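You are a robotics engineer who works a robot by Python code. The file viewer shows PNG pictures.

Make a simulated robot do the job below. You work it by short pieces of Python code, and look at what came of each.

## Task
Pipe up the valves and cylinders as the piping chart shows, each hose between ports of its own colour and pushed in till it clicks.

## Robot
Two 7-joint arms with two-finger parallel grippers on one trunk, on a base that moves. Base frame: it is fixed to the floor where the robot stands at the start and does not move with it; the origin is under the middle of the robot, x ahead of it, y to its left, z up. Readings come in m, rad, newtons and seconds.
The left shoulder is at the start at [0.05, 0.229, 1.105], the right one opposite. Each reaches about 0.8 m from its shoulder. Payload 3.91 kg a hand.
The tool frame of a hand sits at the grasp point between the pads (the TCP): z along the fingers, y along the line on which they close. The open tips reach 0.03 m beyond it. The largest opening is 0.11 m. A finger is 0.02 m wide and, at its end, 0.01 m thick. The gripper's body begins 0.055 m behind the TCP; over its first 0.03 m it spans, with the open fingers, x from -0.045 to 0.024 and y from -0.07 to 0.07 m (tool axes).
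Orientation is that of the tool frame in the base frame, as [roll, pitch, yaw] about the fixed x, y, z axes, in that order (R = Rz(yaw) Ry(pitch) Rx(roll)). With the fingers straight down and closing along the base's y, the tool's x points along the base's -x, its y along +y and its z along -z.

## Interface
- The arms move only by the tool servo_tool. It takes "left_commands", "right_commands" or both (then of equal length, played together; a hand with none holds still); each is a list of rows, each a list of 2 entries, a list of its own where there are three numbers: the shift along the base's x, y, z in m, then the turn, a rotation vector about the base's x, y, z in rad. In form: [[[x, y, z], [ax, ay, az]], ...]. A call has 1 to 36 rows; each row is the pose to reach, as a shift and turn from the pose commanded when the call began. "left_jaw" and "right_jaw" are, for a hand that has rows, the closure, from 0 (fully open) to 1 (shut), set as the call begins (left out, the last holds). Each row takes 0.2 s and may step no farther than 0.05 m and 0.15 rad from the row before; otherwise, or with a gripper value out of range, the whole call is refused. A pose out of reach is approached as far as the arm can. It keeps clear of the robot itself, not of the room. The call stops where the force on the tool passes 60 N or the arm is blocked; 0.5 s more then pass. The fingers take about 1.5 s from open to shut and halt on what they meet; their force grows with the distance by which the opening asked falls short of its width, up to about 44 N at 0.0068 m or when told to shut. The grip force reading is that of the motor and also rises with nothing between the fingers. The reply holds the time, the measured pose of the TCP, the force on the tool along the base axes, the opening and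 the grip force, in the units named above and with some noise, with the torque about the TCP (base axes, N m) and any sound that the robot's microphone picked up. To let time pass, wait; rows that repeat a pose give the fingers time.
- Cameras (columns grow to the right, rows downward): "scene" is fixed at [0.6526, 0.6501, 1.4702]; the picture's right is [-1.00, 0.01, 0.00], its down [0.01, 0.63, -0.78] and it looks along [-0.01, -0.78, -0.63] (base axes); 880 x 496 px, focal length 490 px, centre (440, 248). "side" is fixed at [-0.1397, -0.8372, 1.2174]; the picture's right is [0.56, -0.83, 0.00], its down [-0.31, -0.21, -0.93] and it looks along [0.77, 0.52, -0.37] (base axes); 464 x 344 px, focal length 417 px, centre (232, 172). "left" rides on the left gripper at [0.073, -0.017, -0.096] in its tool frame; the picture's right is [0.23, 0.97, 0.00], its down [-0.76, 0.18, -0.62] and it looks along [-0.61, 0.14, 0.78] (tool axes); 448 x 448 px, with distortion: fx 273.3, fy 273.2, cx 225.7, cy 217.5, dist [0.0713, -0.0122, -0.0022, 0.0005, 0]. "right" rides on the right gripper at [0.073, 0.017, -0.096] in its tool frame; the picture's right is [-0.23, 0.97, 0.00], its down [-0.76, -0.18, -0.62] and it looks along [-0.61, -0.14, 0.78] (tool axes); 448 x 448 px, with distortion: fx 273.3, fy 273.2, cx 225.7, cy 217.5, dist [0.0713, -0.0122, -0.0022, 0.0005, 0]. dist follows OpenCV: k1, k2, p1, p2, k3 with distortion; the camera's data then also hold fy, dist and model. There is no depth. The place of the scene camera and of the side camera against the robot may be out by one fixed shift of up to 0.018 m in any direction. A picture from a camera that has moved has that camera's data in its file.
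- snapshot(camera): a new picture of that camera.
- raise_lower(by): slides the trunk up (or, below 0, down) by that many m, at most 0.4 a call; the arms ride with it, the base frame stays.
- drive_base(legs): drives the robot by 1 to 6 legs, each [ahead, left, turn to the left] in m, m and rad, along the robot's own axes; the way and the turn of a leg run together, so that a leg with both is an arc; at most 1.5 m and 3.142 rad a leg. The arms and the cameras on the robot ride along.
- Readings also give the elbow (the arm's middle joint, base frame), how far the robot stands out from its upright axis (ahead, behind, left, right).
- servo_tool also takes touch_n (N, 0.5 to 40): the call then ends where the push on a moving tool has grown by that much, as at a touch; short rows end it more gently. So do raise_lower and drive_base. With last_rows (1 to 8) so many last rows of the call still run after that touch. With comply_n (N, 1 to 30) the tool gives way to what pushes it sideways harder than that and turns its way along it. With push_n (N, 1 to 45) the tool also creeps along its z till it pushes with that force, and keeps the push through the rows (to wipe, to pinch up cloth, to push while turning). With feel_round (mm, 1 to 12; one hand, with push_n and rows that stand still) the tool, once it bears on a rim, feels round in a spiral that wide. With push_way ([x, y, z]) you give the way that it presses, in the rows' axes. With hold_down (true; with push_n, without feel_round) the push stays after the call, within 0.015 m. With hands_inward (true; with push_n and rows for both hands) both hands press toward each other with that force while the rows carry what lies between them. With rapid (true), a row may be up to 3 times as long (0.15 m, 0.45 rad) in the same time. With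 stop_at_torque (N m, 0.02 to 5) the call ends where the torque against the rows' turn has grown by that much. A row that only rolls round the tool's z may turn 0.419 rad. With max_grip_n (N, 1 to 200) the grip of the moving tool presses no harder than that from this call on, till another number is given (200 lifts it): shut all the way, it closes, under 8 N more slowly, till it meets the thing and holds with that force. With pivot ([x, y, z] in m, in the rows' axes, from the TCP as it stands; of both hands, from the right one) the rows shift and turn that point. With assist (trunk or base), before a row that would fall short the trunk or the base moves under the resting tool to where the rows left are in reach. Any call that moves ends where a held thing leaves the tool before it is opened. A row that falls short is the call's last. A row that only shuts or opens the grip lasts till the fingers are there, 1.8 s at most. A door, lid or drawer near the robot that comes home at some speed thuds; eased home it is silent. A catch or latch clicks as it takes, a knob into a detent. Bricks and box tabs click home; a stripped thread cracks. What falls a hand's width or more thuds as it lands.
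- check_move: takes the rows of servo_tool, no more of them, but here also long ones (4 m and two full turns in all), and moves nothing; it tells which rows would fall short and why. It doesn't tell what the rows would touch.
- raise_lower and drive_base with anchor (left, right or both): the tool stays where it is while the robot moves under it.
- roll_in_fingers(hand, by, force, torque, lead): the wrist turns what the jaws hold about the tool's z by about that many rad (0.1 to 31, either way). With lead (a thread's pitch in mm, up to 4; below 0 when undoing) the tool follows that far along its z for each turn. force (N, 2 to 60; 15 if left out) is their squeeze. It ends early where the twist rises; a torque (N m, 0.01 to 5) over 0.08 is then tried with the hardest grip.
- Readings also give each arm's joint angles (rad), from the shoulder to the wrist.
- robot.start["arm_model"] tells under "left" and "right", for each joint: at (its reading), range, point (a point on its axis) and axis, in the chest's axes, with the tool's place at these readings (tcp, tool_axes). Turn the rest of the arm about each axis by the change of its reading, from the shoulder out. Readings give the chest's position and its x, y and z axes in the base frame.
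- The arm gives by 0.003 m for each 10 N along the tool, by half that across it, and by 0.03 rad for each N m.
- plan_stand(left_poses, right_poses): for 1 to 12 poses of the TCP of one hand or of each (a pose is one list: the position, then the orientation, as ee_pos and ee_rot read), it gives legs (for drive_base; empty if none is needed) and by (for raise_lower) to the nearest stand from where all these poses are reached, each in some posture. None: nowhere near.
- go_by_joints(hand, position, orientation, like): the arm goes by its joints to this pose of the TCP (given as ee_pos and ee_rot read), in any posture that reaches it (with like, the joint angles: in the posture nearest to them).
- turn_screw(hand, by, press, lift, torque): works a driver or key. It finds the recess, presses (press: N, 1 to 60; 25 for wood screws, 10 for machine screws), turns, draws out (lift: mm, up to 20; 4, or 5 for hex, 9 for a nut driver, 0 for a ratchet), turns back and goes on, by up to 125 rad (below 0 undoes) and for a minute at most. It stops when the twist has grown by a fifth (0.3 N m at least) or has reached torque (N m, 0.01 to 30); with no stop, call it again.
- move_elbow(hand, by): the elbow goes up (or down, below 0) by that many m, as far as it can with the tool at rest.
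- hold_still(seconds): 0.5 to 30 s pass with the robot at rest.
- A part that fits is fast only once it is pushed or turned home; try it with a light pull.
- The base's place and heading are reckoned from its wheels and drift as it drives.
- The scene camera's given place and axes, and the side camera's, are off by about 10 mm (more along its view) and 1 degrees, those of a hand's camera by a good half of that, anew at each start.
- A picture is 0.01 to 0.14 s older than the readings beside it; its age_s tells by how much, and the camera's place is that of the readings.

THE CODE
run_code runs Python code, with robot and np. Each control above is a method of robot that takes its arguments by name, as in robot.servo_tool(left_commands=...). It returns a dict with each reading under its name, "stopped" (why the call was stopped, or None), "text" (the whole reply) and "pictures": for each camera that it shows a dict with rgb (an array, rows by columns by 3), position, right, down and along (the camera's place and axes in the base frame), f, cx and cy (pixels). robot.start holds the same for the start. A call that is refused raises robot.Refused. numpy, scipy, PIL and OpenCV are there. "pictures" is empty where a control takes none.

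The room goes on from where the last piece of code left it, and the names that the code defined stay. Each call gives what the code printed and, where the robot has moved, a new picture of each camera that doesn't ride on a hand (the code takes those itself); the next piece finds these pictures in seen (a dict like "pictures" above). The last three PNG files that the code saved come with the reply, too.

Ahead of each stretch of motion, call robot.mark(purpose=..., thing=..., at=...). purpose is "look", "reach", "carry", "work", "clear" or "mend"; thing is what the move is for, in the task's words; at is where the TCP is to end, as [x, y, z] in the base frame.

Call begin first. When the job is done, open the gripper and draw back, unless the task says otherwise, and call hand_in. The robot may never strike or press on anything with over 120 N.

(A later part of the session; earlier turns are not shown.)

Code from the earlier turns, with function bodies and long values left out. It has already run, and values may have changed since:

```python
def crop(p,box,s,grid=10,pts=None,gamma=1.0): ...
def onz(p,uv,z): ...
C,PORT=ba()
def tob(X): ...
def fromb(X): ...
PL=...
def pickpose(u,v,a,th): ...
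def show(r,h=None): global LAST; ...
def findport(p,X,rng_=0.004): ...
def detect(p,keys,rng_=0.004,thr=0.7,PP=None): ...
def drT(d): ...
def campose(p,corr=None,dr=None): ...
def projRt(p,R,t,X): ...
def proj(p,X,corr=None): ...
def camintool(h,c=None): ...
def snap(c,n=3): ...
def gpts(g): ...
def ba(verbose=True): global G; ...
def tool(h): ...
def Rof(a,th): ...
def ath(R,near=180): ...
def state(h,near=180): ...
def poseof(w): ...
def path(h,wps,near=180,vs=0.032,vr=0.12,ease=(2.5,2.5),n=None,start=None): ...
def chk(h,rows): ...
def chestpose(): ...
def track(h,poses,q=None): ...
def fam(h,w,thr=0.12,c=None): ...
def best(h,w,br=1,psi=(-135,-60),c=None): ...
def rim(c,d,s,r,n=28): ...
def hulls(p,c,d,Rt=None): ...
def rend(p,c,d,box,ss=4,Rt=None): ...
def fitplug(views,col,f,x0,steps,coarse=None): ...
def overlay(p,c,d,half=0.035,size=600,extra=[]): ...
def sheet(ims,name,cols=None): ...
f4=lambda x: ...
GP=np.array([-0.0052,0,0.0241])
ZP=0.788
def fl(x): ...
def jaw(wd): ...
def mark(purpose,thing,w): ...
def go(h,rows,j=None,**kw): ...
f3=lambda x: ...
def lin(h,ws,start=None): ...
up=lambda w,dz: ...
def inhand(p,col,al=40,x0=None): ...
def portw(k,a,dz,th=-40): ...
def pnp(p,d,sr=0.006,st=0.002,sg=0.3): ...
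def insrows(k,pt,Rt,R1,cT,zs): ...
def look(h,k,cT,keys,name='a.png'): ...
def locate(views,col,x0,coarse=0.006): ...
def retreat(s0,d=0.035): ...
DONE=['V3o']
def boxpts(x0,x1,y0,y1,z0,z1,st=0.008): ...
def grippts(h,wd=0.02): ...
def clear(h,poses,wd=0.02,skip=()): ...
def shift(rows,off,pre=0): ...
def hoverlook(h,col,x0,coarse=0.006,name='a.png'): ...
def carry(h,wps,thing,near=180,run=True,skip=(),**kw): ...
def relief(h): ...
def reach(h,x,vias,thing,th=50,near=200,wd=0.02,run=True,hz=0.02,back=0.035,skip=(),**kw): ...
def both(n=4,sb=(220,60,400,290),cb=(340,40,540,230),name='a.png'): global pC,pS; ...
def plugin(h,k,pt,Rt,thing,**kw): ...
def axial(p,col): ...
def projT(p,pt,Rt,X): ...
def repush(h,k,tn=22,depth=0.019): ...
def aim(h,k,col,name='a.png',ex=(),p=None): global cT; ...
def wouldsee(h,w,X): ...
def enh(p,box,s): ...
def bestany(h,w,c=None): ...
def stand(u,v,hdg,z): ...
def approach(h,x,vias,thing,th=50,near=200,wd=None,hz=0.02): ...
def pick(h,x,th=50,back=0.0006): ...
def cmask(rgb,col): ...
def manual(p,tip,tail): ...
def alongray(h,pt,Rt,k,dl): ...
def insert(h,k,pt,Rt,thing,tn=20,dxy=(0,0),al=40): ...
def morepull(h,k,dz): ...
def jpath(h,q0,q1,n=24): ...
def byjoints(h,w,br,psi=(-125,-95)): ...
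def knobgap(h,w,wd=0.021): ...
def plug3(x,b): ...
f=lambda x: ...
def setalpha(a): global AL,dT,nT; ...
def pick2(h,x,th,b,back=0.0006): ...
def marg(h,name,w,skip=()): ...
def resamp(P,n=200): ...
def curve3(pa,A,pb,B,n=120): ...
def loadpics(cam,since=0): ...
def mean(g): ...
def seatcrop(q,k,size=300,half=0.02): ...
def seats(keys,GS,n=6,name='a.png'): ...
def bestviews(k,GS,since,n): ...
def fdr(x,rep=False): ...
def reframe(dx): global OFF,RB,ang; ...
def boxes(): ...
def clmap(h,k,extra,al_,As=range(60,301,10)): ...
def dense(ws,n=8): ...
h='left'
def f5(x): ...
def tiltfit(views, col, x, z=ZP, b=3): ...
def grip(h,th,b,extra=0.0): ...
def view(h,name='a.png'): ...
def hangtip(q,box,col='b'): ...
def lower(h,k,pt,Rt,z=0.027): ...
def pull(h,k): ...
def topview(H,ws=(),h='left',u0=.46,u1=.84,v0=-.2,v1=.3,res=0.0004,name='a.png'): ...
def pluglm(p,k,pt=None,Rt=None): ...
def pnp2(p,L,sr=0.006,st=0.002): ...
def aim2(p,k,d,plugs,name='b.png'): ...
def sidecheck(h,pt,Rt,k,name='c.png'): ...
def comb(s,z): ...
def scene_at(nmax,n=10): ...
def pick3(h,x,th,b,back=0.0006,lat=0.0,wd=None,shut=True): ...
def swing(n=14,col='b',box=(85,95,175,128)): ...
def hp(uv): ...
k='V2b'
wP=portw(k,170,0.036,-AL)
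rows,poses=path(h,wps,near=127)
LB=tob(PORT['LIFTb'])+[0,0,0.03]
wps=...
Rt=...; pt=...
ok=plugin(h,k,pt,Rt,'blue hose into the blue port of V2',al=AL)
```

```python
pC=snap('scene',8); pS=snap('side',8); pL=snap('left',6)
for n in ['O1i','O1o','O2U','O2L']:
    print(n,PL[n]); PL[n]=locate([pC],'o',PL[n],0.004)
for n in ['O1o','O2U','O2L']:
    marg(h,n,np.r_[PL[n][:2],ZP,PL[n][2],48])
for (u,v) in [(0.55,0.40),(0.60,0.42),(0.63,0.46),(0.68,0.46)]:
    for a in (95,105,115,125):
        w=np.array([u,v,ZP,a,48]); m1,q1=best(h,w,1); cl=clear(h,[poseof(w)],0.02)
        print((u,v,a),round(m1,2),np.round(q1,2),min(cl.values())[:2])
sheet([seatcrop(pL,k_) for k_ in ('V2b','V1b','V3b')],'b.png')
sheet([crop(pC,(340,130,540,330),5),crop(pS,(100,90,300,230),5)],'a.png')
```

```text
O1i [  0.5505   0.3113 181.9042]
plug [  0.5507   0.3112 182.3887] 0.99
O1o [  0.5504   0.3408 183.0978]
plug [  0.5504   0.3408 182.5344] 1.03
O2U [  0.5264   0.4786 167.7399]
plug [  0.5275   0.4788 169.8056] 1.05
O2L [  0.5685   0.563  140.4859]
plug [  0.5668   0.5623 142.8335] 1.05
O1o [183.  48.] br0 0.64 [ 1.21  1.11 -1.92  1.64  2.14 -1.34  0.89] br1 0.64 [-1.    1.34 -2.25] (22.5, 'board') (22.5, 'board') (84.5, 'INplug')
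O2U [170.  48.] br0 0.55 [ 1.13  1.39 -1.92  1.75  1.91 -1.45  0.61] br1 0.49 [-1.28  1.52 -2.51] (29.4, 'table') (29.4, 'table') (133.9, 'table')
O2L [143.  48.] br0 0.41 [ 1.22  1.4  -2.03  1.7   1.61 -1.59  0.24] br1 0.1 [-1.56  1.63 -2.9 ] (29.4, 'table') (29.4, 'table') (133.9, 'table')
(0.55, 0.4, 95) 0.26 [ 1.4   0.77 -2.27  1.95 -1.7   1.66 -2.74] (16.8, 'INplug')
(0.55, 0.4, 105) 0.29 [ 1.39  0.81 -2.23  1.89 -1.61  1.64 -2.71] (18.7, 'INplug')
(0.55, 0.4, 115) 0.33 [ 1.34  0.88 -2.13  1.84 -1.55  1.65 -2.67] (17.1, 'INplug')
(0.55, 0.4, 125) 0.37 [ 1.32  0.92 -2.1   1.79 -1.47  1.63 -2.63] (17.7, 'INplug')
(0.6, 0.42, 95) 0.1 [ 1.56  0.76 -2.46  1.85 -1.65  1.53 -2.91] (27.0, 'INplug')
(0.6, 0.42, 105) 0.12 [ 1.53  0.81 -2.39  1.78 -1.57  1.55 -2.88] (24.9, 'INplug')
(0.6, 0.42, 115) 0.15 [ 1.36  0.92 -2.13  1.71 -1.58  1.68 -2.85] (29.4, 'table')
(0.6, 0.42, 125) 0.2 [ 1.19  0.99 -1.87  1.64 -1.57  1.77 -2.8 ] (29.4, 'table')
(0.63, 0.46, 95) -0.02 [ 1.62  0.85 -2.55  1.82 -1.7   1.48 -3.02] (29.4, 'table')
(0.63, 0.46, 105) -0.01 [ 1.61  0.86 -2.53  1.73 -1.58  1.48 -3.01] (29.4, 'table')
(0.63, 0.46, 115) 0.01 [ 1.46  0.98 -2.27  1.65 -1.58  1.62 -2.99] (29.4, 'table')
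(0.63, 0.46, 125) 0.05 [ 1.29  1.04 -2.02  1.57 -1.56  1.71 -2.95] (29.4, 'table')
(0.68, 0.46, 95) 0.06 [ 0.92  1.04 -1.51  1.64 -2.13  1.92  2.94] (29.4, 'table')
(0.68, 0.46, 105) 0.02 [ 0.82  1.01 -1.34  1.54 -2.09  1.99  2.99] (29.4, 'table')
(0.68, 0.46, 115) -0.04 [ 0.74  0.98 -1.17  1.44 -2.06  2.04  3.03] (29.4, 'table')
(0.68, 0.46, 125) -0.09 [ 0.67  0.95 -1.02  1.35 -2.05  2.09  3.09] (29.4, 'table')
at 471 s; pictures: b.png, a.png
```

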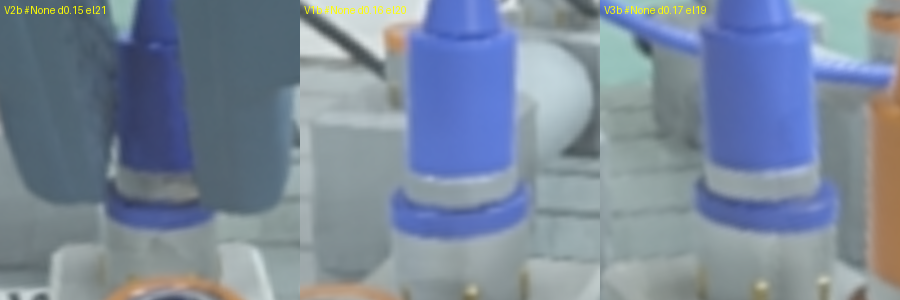

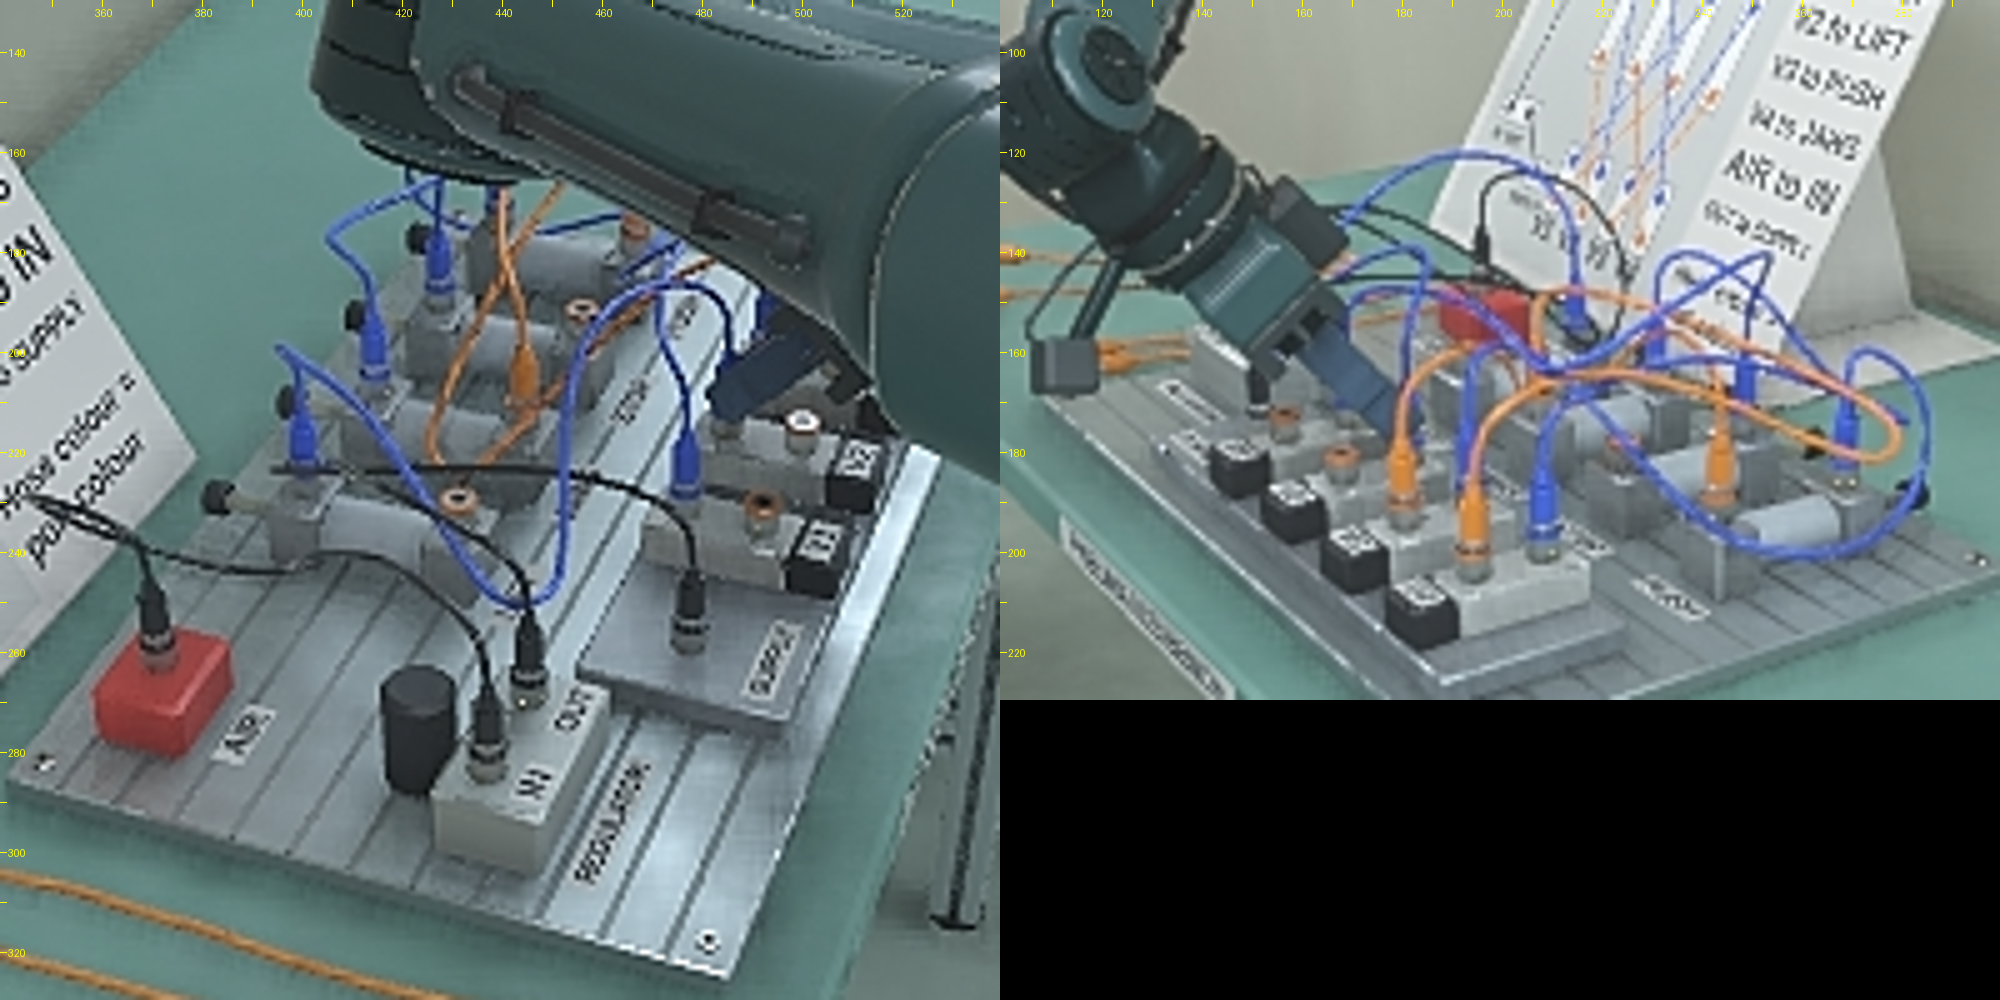

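```python
A1=np.array([(400.4,214),(399.6,206),(396,199.6),(400,202),(406,207),(413,214.5),(420,223),(426,232)])
B1=np.array([(215,146),(214,134),(211,128),(206,124),(194,121),(182,124),(170,133)])
X1=curve3(pC,A1,pS,B1); print(np.round(X1[::3],3))
A2=np.array([(486.4,201),(484,192),(476,187),(464,190),(456,199),(453.5,208)])
B2=np.array([(182.4,158),(185.6,145),(184,140),(176,140),(167,145)])
X2=curve3(pC,A2,pS,B2); print(np.round(X2[::3],3))
for uv in [(430,238),(438,248),(444,251),(451,248),(453,234),(453,222.5),(453,214)]:
    print(uv,[np.round(tob(onz(pC,uv,z))[:2],3).tolist() for z in (0.87,0.89,0.91,0.93)])
clmap(h,'LIFTo',[],40,range(60,301,10))
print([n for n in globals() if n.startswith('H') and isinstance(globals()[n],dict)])
```

```text
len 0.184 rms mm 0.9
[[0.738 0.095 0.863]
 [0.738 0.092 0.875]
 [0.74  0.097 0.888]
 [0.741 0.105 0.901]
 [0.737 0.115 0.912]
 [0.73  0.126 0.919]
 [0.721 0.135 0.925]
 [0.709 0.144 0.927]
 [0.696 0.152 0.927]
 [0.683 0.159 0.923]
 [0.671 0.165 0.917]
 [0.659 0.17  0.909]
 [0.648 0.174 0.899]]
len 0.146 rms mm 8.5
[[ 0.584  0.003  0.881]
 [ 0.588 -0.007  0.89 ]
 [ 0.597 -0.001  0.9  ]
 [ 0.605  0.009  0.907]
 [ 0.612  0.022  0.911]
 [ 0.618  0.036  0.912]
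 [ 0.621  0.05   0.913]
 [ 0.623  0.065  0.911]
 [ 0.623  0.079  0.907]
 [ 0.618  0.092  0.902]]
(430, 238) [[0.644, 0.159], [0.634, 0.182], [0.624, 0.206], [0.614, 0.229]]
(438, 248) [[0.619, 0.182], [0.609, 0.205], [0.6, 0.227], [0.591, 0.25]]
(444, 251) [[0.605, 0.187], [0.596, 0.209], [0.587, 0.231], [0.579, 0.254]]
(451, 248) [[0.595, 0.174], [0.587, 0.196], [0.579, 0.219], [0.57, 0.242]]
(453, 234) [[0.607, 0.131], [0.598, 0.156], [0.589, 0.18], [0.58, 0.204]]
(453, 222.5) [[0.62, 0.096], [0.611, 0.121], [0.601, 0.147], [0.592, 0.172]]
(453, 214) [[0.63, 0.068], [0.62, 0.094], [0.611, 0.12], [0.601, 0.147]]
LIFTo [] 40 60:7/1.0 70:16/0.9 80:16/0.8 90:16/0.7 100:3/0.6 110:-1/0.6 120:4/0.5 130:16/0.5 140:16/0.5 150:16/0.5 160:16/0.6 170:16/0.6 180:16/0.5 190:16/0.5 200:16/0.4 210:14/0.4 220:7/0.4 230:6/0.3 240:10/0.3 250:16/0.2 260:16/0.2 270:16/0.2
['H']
at 471 s; pictures: none, as the robot has not moved
```

```python
def hang(th,al_=40):
    ph=np.radians(180-al_-th)  # tail angle from straight down
    return 0.782+0.506-0.018*(1-np.cos(ph))-0.052*(1-np.cos(ph/2)), 0.018*np.sin(ph)+0.052*np.sin(ph/2)
T=np.array([0.555,0.395])
for th in (30,45,60,70,83):
    z,o=hang(th); out=[]
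    for a in range(150,301,15):
        dv=np.array([np.cos(np.radians(a)),np.sin(np.radians(a))]); w=np.r_[T+o*dv,z+0.005,a,th]
        m,q=best(h,w,1); out.append('%d:%.2f'%(a,m))
    print(th,round(z,3),round(o,3),' '.join(out))
print(LAST['trunk travel left (down, up)'])
```

```text
30 1.242 0.06 150:-0.24 165:-0.16 180:-0.09 195:-0.01 210:0.07 225:0.14 240:0.20 255:0.23 270:0.12 285:0.04 300:0.09
45 1.252 0.056 150:-0.25 165:-0.19 180:-0.11 195:-0.00 210:0.10 225:0.20 240:-0.65 255:-0.71 270:-0.66 285:-0.67 300:-0.73
60 1.261 0.051 150:-0.34 165:-0.26 180:-0.13 195:0.01 210:0.14 225:0.28 240:-0.10 255:-0.23 270:-0.30 285:-0.35 300:-0.40
70 1.267 0.047 150:-0.34 165:-0.23 180:-0.12 195:0.02 210:0.18 225:0.33 240:0.09 255:-0.08 270:-0.16 285:-0.23 300:-0.28
83 1.274 0.04 150:-0.27 165:-0.17 180:-0.06 195:0.08 210:0.23 225:0.39 240:0.25 255:0.07 270:-0.03 285:-0.10 300:-0.15
[-0.402, 0.101]
at 471 s; pictures: none, as the robot has not moved
```

```python
x=PL['O1o'].copy(); x[2]=182
vias=[[0.545,0.08,0.965,173,-18],[0.538,0.28,0.94,179,24]]
ok=reach(h,x,vias,'orange hose for LIFT to V2',th=48,near=170,wd=0.019)
if ok:
    p,x=hoverlook(h,'o',x); pC=snap('scene',6)
    tiltfit([p,pC],'o',x)
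```

```text
22 every row is in reach 
path {'body': (32.2, 'reg', 17), 'cam': (97.2, 'INplug', 17), 'wrist': (83.0, 'reg', 17), 'fing': (36.8, 'V2bplug', 0)} 
pick {'body': (21.9, 'board', 0), 'cam': (84.3, 'INplug', 0), 'wrist': (66.1, 'board', 0), 'fing': (46.8, 'board', 0)}
t 475.9 stop: None | b [0.562  0.3425 0.8298] F [-0.5, -0.4, -0.3] w 0.0195 0.1 q [1.075, 1.173, -1.688, 1.7, -1.082, 1.435, -2.175]
    left joints allow a turn about the tool's z of : [0.873, -5.411]
plug [  0.5514   0.3423 178.8899] 0.86
hand [  0.5493   0.3429   0.8108 182.0098  47.9148]
-4 [(array([  0.5514,   0.3422, 179.5137]), 0.853), (array([  0.5437,   0.3494, 111.2819]), -0.144)]
0 [(array([  0.5514,   0.3423, 178.8746]), 0.861), (array([  0.5441,   0.3481, 110.5076]), -0.186)]
4 [(array([  0.5516,   0.3422, 178.5104]), 0.853), (array([  0.5443,   0.3478, 110.0263]), -0.229)]
8 [(array([  0.5519,   0.3422, 178.2221]), 0.843), (array([  0.5441,   0.3481, 109.2   ]), -0.269)]
12 [(array([  0.5521,   0.3421, 177.9549]), 0.833), (array([  0.5441,   0.3484, 108.6176]), -0.306)]
16 [(array([  0.5523,   0.342 , 177.4012]), 0.822), (array([  0.5487,   0.3465, 182.7544]), -0.465)]
at 476 s; pictures: scene, side, a.png
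```

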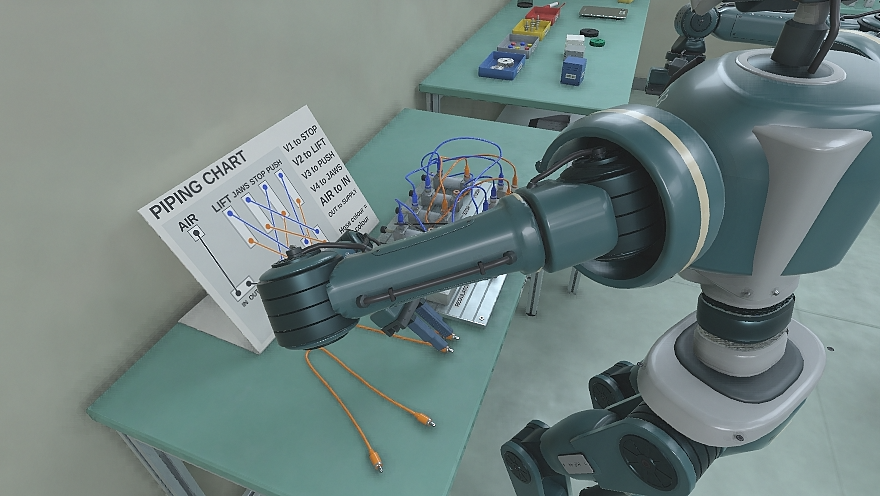

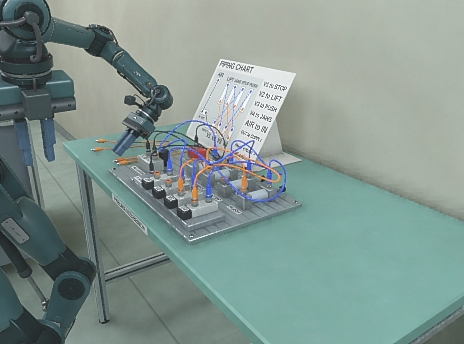

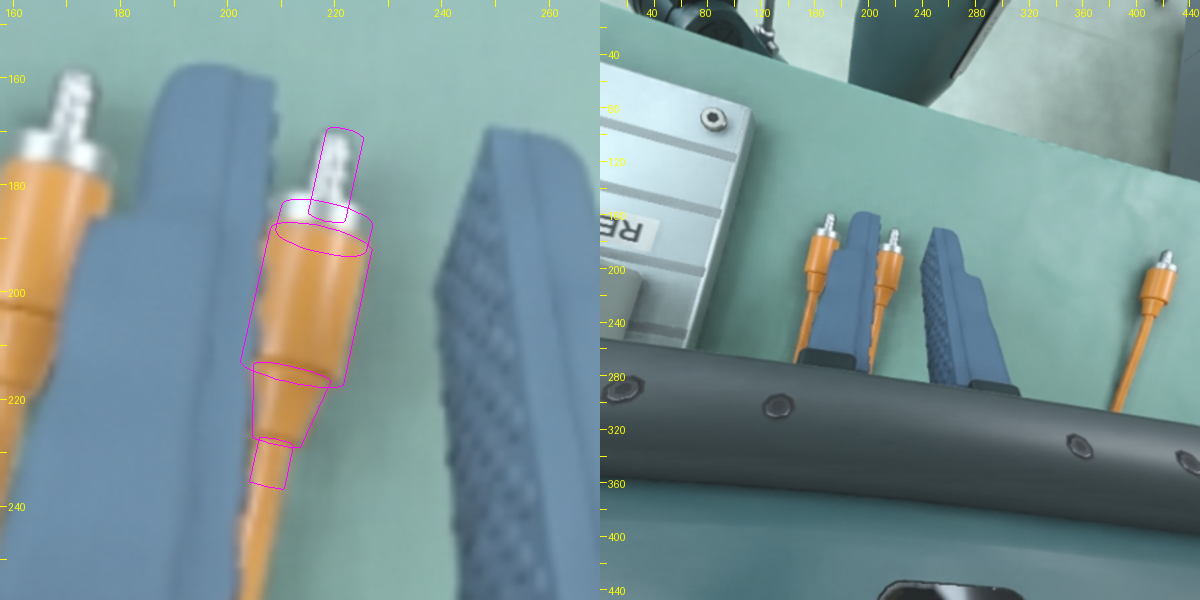

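```python
x=np.array([0.5514,0.3423,180.0])
robot.mark(purpose='reach',thing='orange hose for LIFT to V2',at=fl(poseof(np.r_[x[:2],ZP,x[2],48])[0]))
ok=pick3(h,x,48,0,lat=-0.0003); print(ok,AL)
p=view(h)
```

```text
t 478.1 stop: stopped in row 8 (left hand): the force on the tool changed by as much as was asked; the commanded pose now lies on the row's line, as far along as the tool got | b [0.5674 0.3412 0.8077] F [0.4, 0.0, 0.2] w 0.0195 0.0 q [1.042, 1.117, -1.693, 1.63, -1.105, 1.429, -2.225]
    left joints allow a turn about the tool's z of : [0.698, -5.411]
    stopped in row 8 (left hand) : the force on the tool changed by as much as was asked; the commanded pose now lies on the row's line, as far along as the tool got
at [  0.5524   0.3417   0.7885 179.977   47.8094]
rise 0.0003196840094587767
t 479.1 stop: None | b [0.5675 0.3412 0.8077] F [-0.6, 0.4, 0.3] w 0.0105 43.8 q [1.042, 1.117, -1.693, 1.63, -1.105, 1.429, -2.225]
    left_mean force : [-0.19, -0.09, 0.18]
    right_mean force : [0.03, -0.21, 0.08]
    left joints allow a turn about the tool's z of : [0.698, -5.411]
True 42
at 479 s; pictures: scene, side, a.png
```

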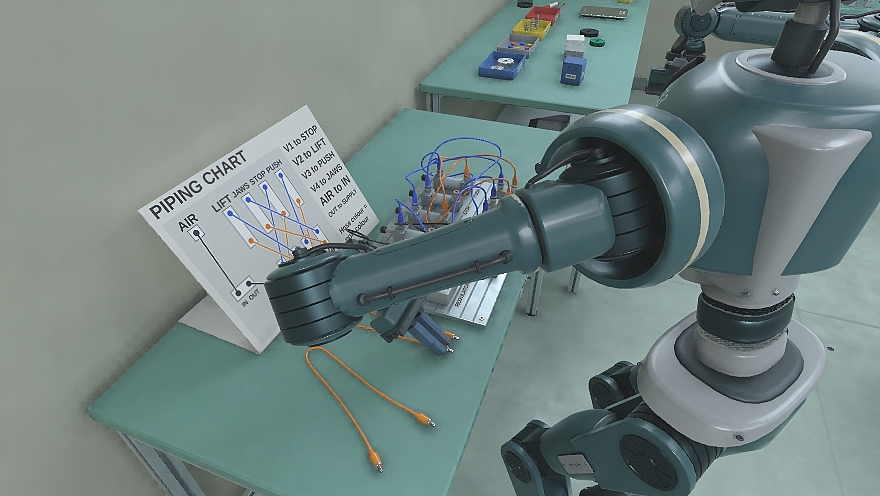

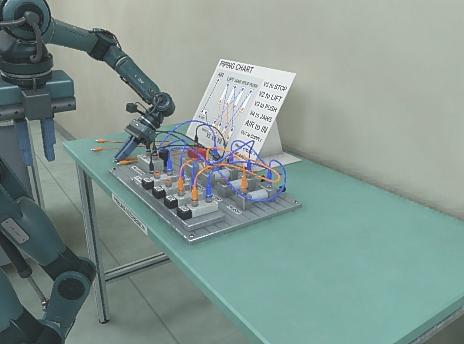

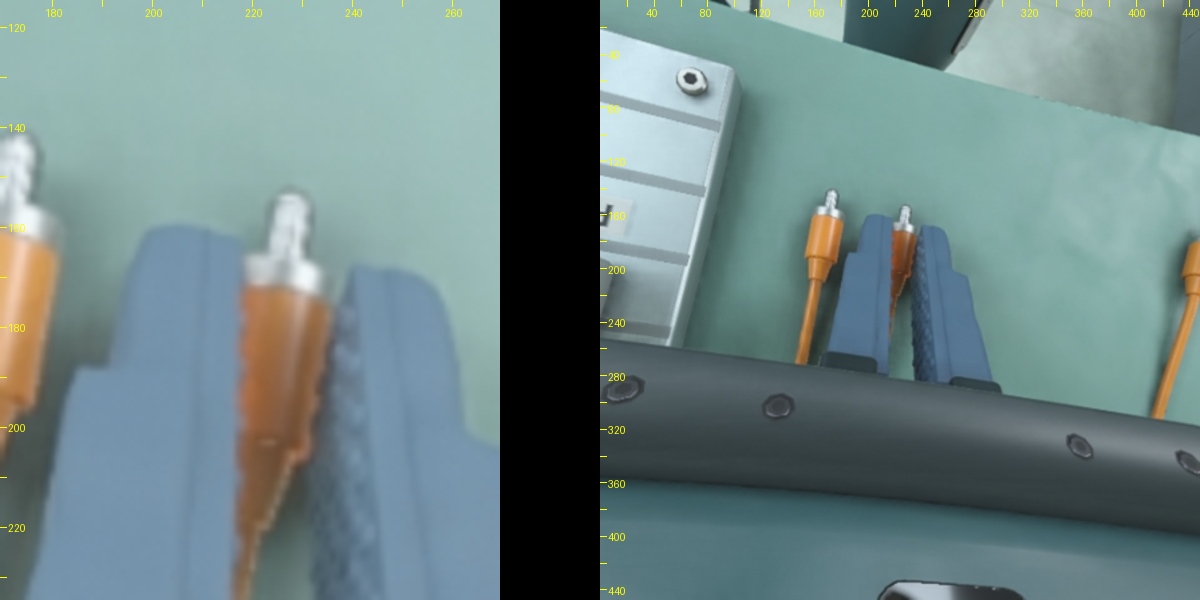

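```python
wT=np.array([0.520,0.392,1.268,222,62])
wpsA=[[0.555,0.345,0.87,183,48],[0.55,0.365,1.08,204,55],[0.53,0.385,1.225,219,61],wT]
rows,poses=path(h,wpsA,near=180,ease=(2.5,7))
print(len(rows),chk(h,rows),clear(h,poses[2:],0.012))
for (e,m,q,el),(p_,R_) in zip(track(h,poses),poses): print(round(e,4),round(m,2),np.round(q,2),np.round(tob(p_+R_@GP),3),np.round(el,2))
k='LIFTo'; wP=portw(k,185,0.036,-AL)
wpsB=[[0.575,0.28,1.225,220,50],[0.64,0.16,1.12,208,15],[0.665,0.105,1.0,192,-25],up(wP,0.05),up(wP,0.016),wP]
rows2,poses2=path(h,wpsB,near=222,start=poses[-1]); q0=track(h,poses)[-1][2]
print(len(rows2),clear(h,poses2,0.012))
for (e,m,q,el),(p_,R_) in zip(track(h,poses2,q0),poses2):
    g=tob(p_+R_@GP); a_,t_=ath(R_,200); print(round(e,4),round(m,2),np.round(q,2),np.round(g,3),round(a_),round(t_),round(np.linalg.norm(g-[0.553,0.415,0.785]),3))
```

```text
20 every row is in reach {'body': (56.8, 'INplug', 0), 'cam': (132.0, 'INplug', 0), 'wrist': (107.9, 'INplug', 0), 'fing': (75.7, 'reg', 0)}
0.0 0.55 [ 1.04  1.13 -1.66  1.65 -1.1   1.45 -2.21] [0.553 0.342 0.798] [0.6  0.57 1.11]
0.0 0.52 [ 1.06  1.17 -1.63  1.7  -1.09  1.49 -2.17] [0.554 0.343 0.82 ] [0.59 0.58 1.11]
0.0 0.48 [ 1.09  1.23 -1.59  1.76 -1.06  1.53 -2.12] [0.555 0.344 0.85 ] [0.59 0.59 1.13]
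0.0 0.44 [ 1.13  1.28 -1.55  1.82 -1.03  1.57 -2.06] [0.555 0.346 0.881] [0.58 0.6  1.14]
0.0 0.4 [ 1.16  1.34 -1.51  1.87 -0.97  1.61 -2.  ] [0.555 0.348 0.911] [0.58 0.62 1.15]
0.0 0.37 [ 1.2   1.39 -1.47  1.9  -0.91  1.64 -1.94] [0.554 0.35  0.942] [0.57 0.63 1.16]
0.0 0.33 [ 1.23  1.44 -1.43  1.93 -0.84  1.67 -1.88] [0.554 0.353 0.973] [0.56 0.64 1.17]
0.0 0.31 [ 1.26  1.5  -1.39  1.95 -0.76  1.7  -1.81] [0.553 0.356 1.003] [0.55 0.65 1.17]
0.0 0.28 [ 1.29  1.54 -1.34  1.97 -0.69  1.73 -1.74] [0.552 0.36  1.034] [0.53 0.66 1.18]
0.0 0.26 [ 1.33  1.59 -1.29  1.98 -0.61  1.75 -1.67] [0.551 0.363 1.064] [0.52 0.67 1.18]
0.0 0.23 [ 1.36  1.62 -1.24  1.98 -0.54  1.77 -1.59] [0.549 0.367 1.095] [0.52 0.67 1.19]
0.0 0.22 [ 1.39  1.66 -1.19  1.98 -0.46  1.79 -1.5 ] [0.546 0.371 1.125] [0.51 0.68 1.19]
0.0 0.21 [ 1.41  1.69 -1.13  1.98 -0.39  1.8  -1.41] [0.542 0.375 1.155] [0.5  0.68 1.19]
0.0 0.2 [ 1.44  1.72 -1.07  1.97 -0.32  1.81 -1.32] [0.537 0.379 1.184] [0.49 0.69 1.2 ]
0.0 0.2 [ 1.46  1.73 -1.01  1.96 -0.27  1.81 -1.24] [0.533 0.383 1.209] [0.49 0.69 1.2 ]
0.0 0.19 [ 1.48  1.73 -0.96  1.95 -0.23  1.81 -1.16] [0.529 0.386 1.229] [0.48 0.69 1.2 ]
0.0 0.19 [ 1.49  1.73 -0.92  1.93 -0.2   1.82 -1.1 ] [0.526 0.388 1.245] [0.48 0.69 1.2 ]
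0.0 0.19 [ 1.49  1.73 -0.88  1.92 -0.18  1.82 -1.06] [0.523 0.39  1.257] [0.48 0.69 1.2 ]
0.0 0.19 [ 1.5   1.72 -0.86  1.92 -0.17  1.82 -1.03] [0.521 0.391 1.265] [0.49 0.69 1.2 ]
0.0 0.19 [ 1.5   1.72 -0.84  1.91 -0.16  1.82 -1.01] [0.52  0.392 1.268] [0.49 0.69 1.2 ]
24 {'body': (46.0, 'V1bplug', 23), 'cam': (50.1, 'V1o', 23), 'wrist': (78.4, 'V1bplug', 23), 'fing': (24.0, 'LIFTo', 23)}
0.0 0.2 [ 1.48  1.69 -0.84  1.91 -0.18  1.8  -1.01] [0.524 0.383 1.266] 222 62 0.483
0.0 0.23 [ 1.47  1.62 -0.82  1.9  -0.24  1.78 -0.99] [0.533 0.365 1.261] 222 60 0.479
0.0 0.26 [ 1.47  1.52 -0.82  1.89 -0.33  1.75 -0.95] [0.546 0.339 1.252] 221 58 0.474
0.0 0.26 [ 1.48  1.41 -0.83  1.87 -0.43  1.74 -0.93] [0.558 0.314 1.242] 221 55 0.468
0.0 0.26 [ 1.51  1.31 -0.87  1.84 -0.53  1.75 -0.91] [0.57  0.289 1.23 ] 220 51 0.463
0.0 0.25 [ 1.54  1.22 -0.92  1.81 -0.63  1.76 -0.91] [0.583 0.265 1.216] 219 47 0.458
0.0 0.23 [ 1.59  1.13 -0.99  1.77 -0.73  1.77 -0.93] [0.595 0.242 1.201] 218 42 0.452
0.0 0.22 [ 1.64  1.04 -1.08  1.74 -0.83  1.79 -0.96] [0.607 0.22  1.184] 216 37 0.447
0.0 0.21 [ 1.69  0.97 -1.17  1.7  -0.93  1.8  -1.  ] [0.619 0.2   1.166] 214 31 0.442
0.0 0.22 [ 1.73  0.9  -1.27  1.68 -1.01  1.79 -1.05] [0.628 0.182 1.148] 211 24 0.438
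0.0 0.24 [ 1.77  0.83 -1.36  1.67 -1.09  1.77 -1.09] [0.636 0.167 1.13 ] 209 18 0.433
0.0 0.26 [ 1.81  0.78 -1.45  1.67 -1.17  1.74 -1.11] [0.643 0.155 1.112] 207 12 0.427
0.0 0.3 [ 1.84  0.73 -1.54  1.68 -1.25  1.71 -1.13] [0.648 0.144 1.094] 205 6 0.422
0.0 0.33 [ 1.86  0.68 -1.61  1.7  -1.33  1.68 -1.14] [0.652 0.134 1.078] 202 0 0.418
0.0 0.36 [ 1.88  0.63 -1.69  1.73 -1.41  1.64 -1.13] [0.656 0.125 1.061] 200 -6 0.413
0.0 0.4 [ 1.88  0.59 -1.75  1.75 -1.5   1.61 -1.11] [0.66  0.117 1.043] 197 -12 0.408
0.0 0.43 [ 1.88  0.54 -1.82  1.79 -1.6   1.58 -1.08] [0.663 0.111 1.024] 195 -18 0.402
0.0 0.45 [ 1.87  0.49 -1.88  1.82 -1.72  1.56 -1.03] [0.665 0.106 1.004] 192 -24 0.395
0.0 0.46 [ 1.85  0.45 -1.95  1.86 -1.84  1.54 -0.97] [0.666 0.102 0.983] 190 -30 0.387
0.0 0.46 [ 1.82  0.4  -2.02  1.88 -1.96  1.54 -0.9 ] [0.667 0.099 0.963] 188 -36 0.38
0.0 0.46 [ 1.77  0.34 -2.09  1.89 -2.1   1.55 -0.82] [0.668 0.097 0.937] 185 -41 0.371
0.0 0.44 [ 1.71  0.32 -2.13  1.86 -2.17  1.53 -0.79] [0.668 0.096 0.907] 185 -42 0.36
0.0 0.42 [ 1.66  0.31 -2.14  1.83 -2.21  1.51 -0.77] [0.668 0.096 0.886] 185 -42 0.353
0.0 0.42 [ 1.63  0.3  -2.14  1.81 -2.23  1.51 -0.77] [0.668 0.096 0.876] 185 -42 0.351
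at 479 s; pictures: scene, side
```

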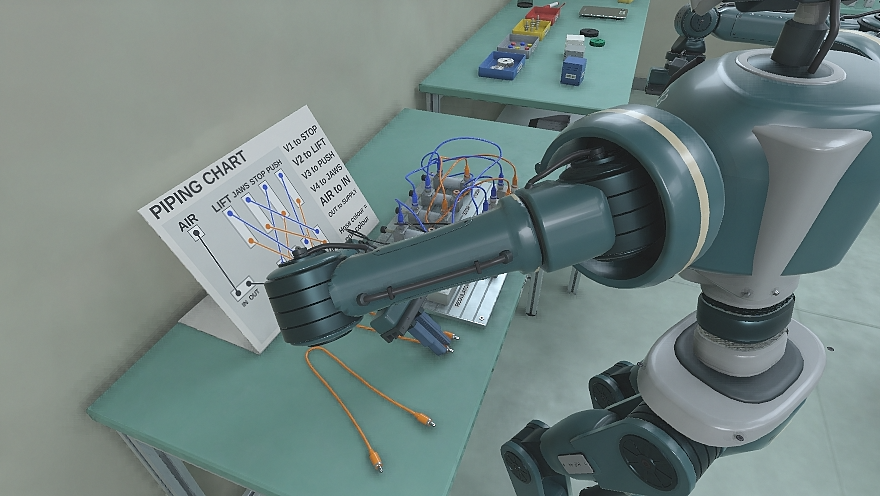

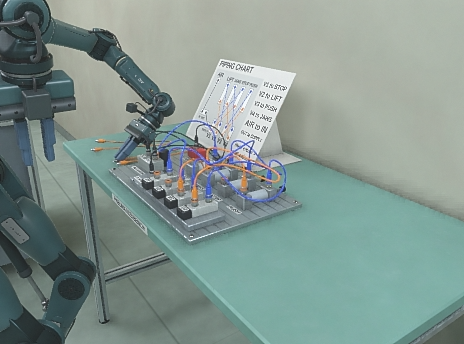

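```python
ok=carry(h,wpsA,'orange hose for LIFT to V2',near=180,ease=(2.5,7))
print(state(h,222))
pS=snap('side',2); pC=snap('scene',2)
sheet([crop(pS,(60,0,220,200),4.5),crop(pC,(340,220,540,420),4.5)],'a.png')
```

```text
20 every row is in reach {'body': (56.8, 'INplug', 0), 'cam': (132.0, 'INplug', 0), 'wrist': (107.9, 'INplug', 0), 'fing': (75.7, 'reg', 0)}
t 483.4 stop: None | b [0.5335 0.4052 1.2827] F [0.8, -0.1, -0.7] w 0.0104 44.2 q [1.6, 1.712, -0.929, 1.913, -0.162, 1.826, -0.99]
    left joints allow a turn about the tool's z of : [2.094, -4.887]
[  0.5193   0.3918   1.2686 221.826   62.2617]
at 484 s; pictures: scene, side, a.png
```

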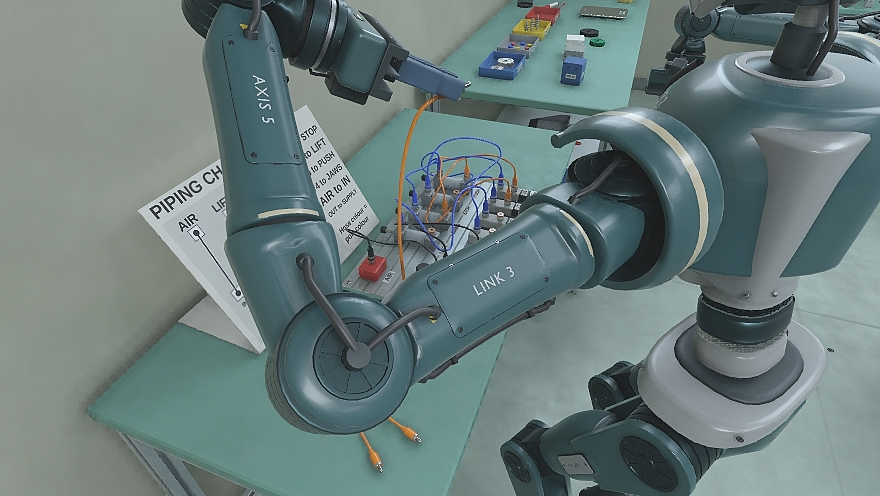

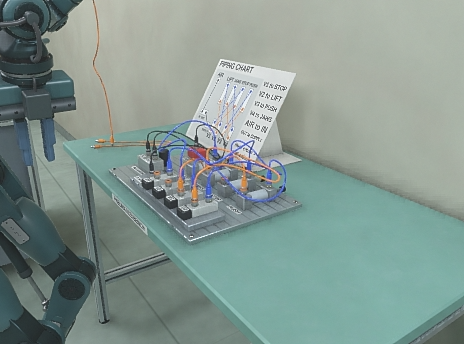

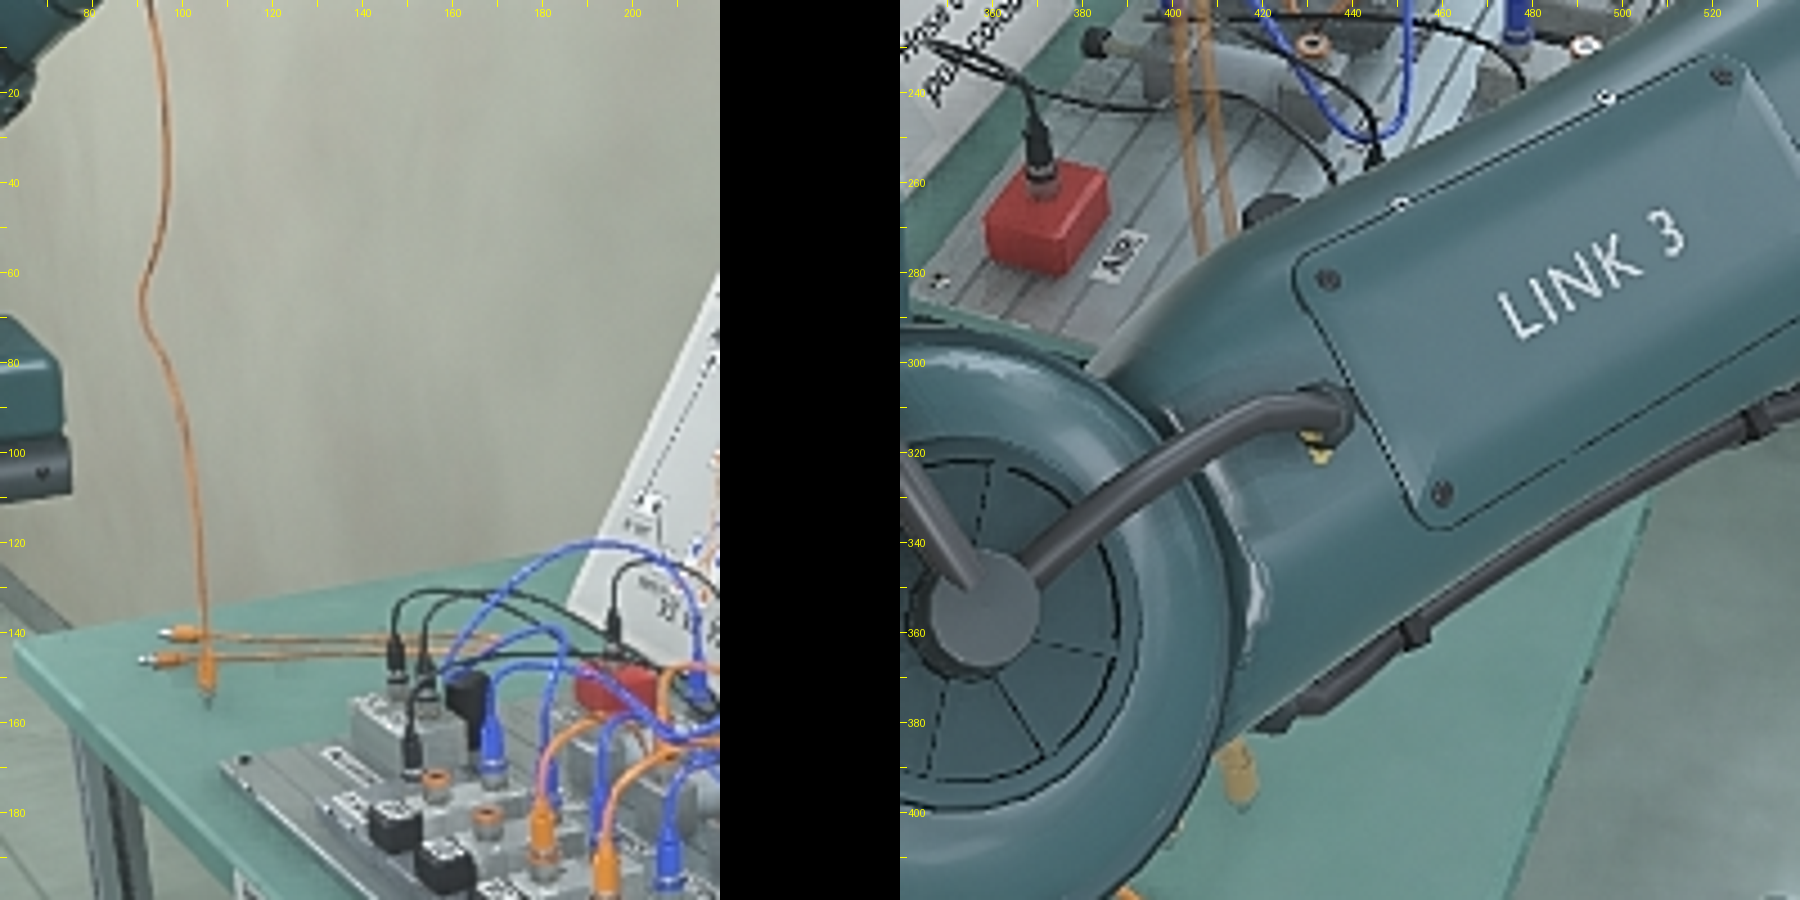

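```python
ims=[];o=[]
for i in range(16):
    a=snap('side',1); M=cmask(a['rgb'][120:175,75:150],'o').astype(float)
    ims.append(crop(a,(75,115,150,175),4,grid=10))
sheet(ims,'a.png',cols=4)
print(proj(a,np.array([fromb([0.557,0.425,z]) for z in (0.782,0.79,0.80,0.82)])))
print(state(h,222))
```

```text
[[111.7938 153.9449]
 [111.5234 151.5618]
 [111.1837 148.568 ]
 [110.4987 142.5302]]
[  0.5194   0.3915   1.2684 221.8371  62.2617]
at 490 s; pictures: a.png
```

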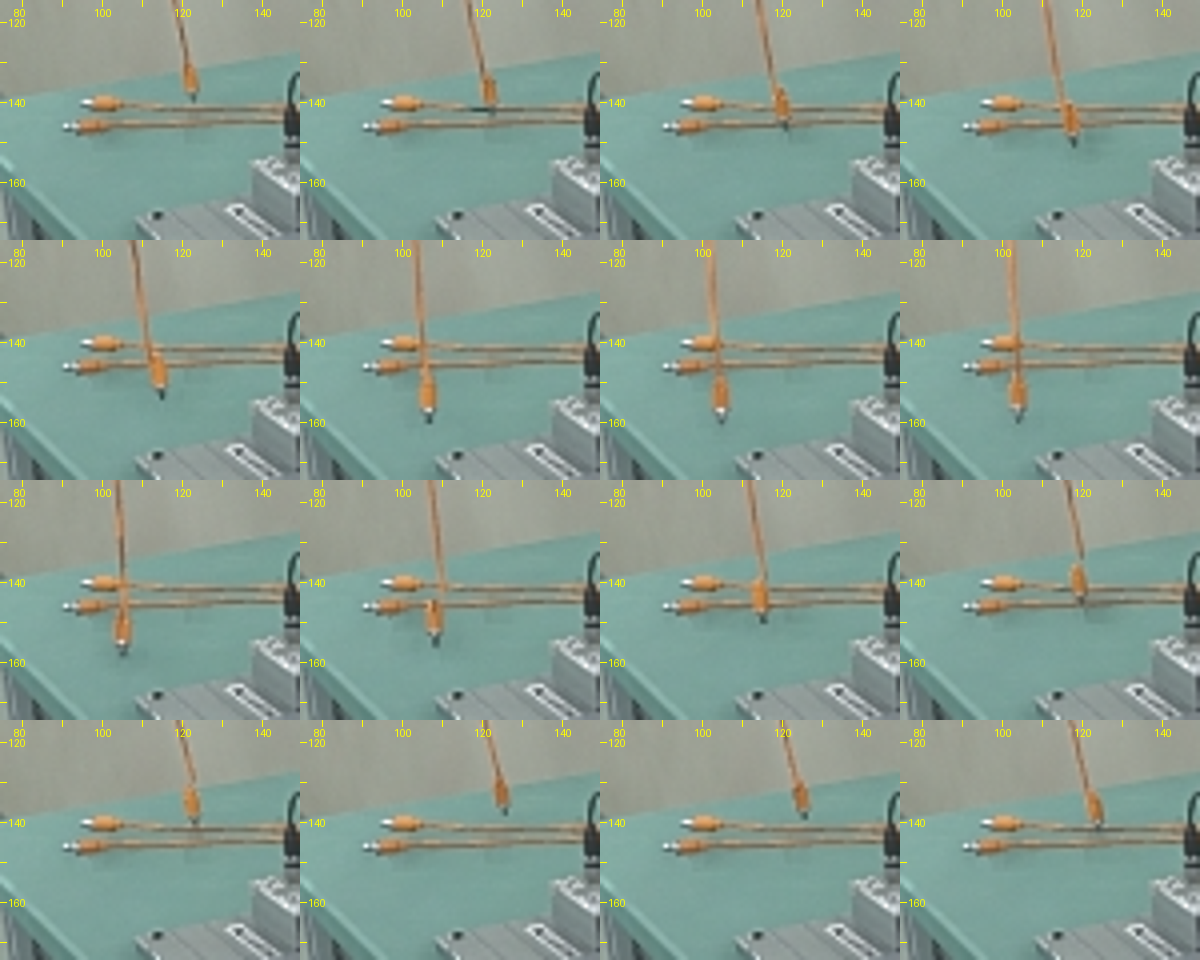

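```python
mark('carry','orange hose for LIFT to V2',up(wT,-0.016))
zs=[-0.003,-0.006,-0.008,-0.009,-0.010,-0.011,-0.012,-0.013,-0.0138,-0.0146,-0.0153,-0.016]
r=go(h,[[[0,0,z],[0,0,0]] for z in zs])
ims=[]
for i in range(12):
    a=snap('side',1); ims.append(crop(a,(75,115,150,175),4,grid=10))
sheet(ims,'a.png',cols=4)
```

```text
t 492.8 stop: None | b [0.5328 0.405  1.2671] F [-0.3, -0.2, -0.3] w 0.0104 44.0 q [1.578, 1.752, -0.969, 1.946, -0.175, 1.812, -1.058]
    left joints allow a turn about the tool's z of : [1.92, -5.061]
at 493 s; pictures: scene, side, a.png
```

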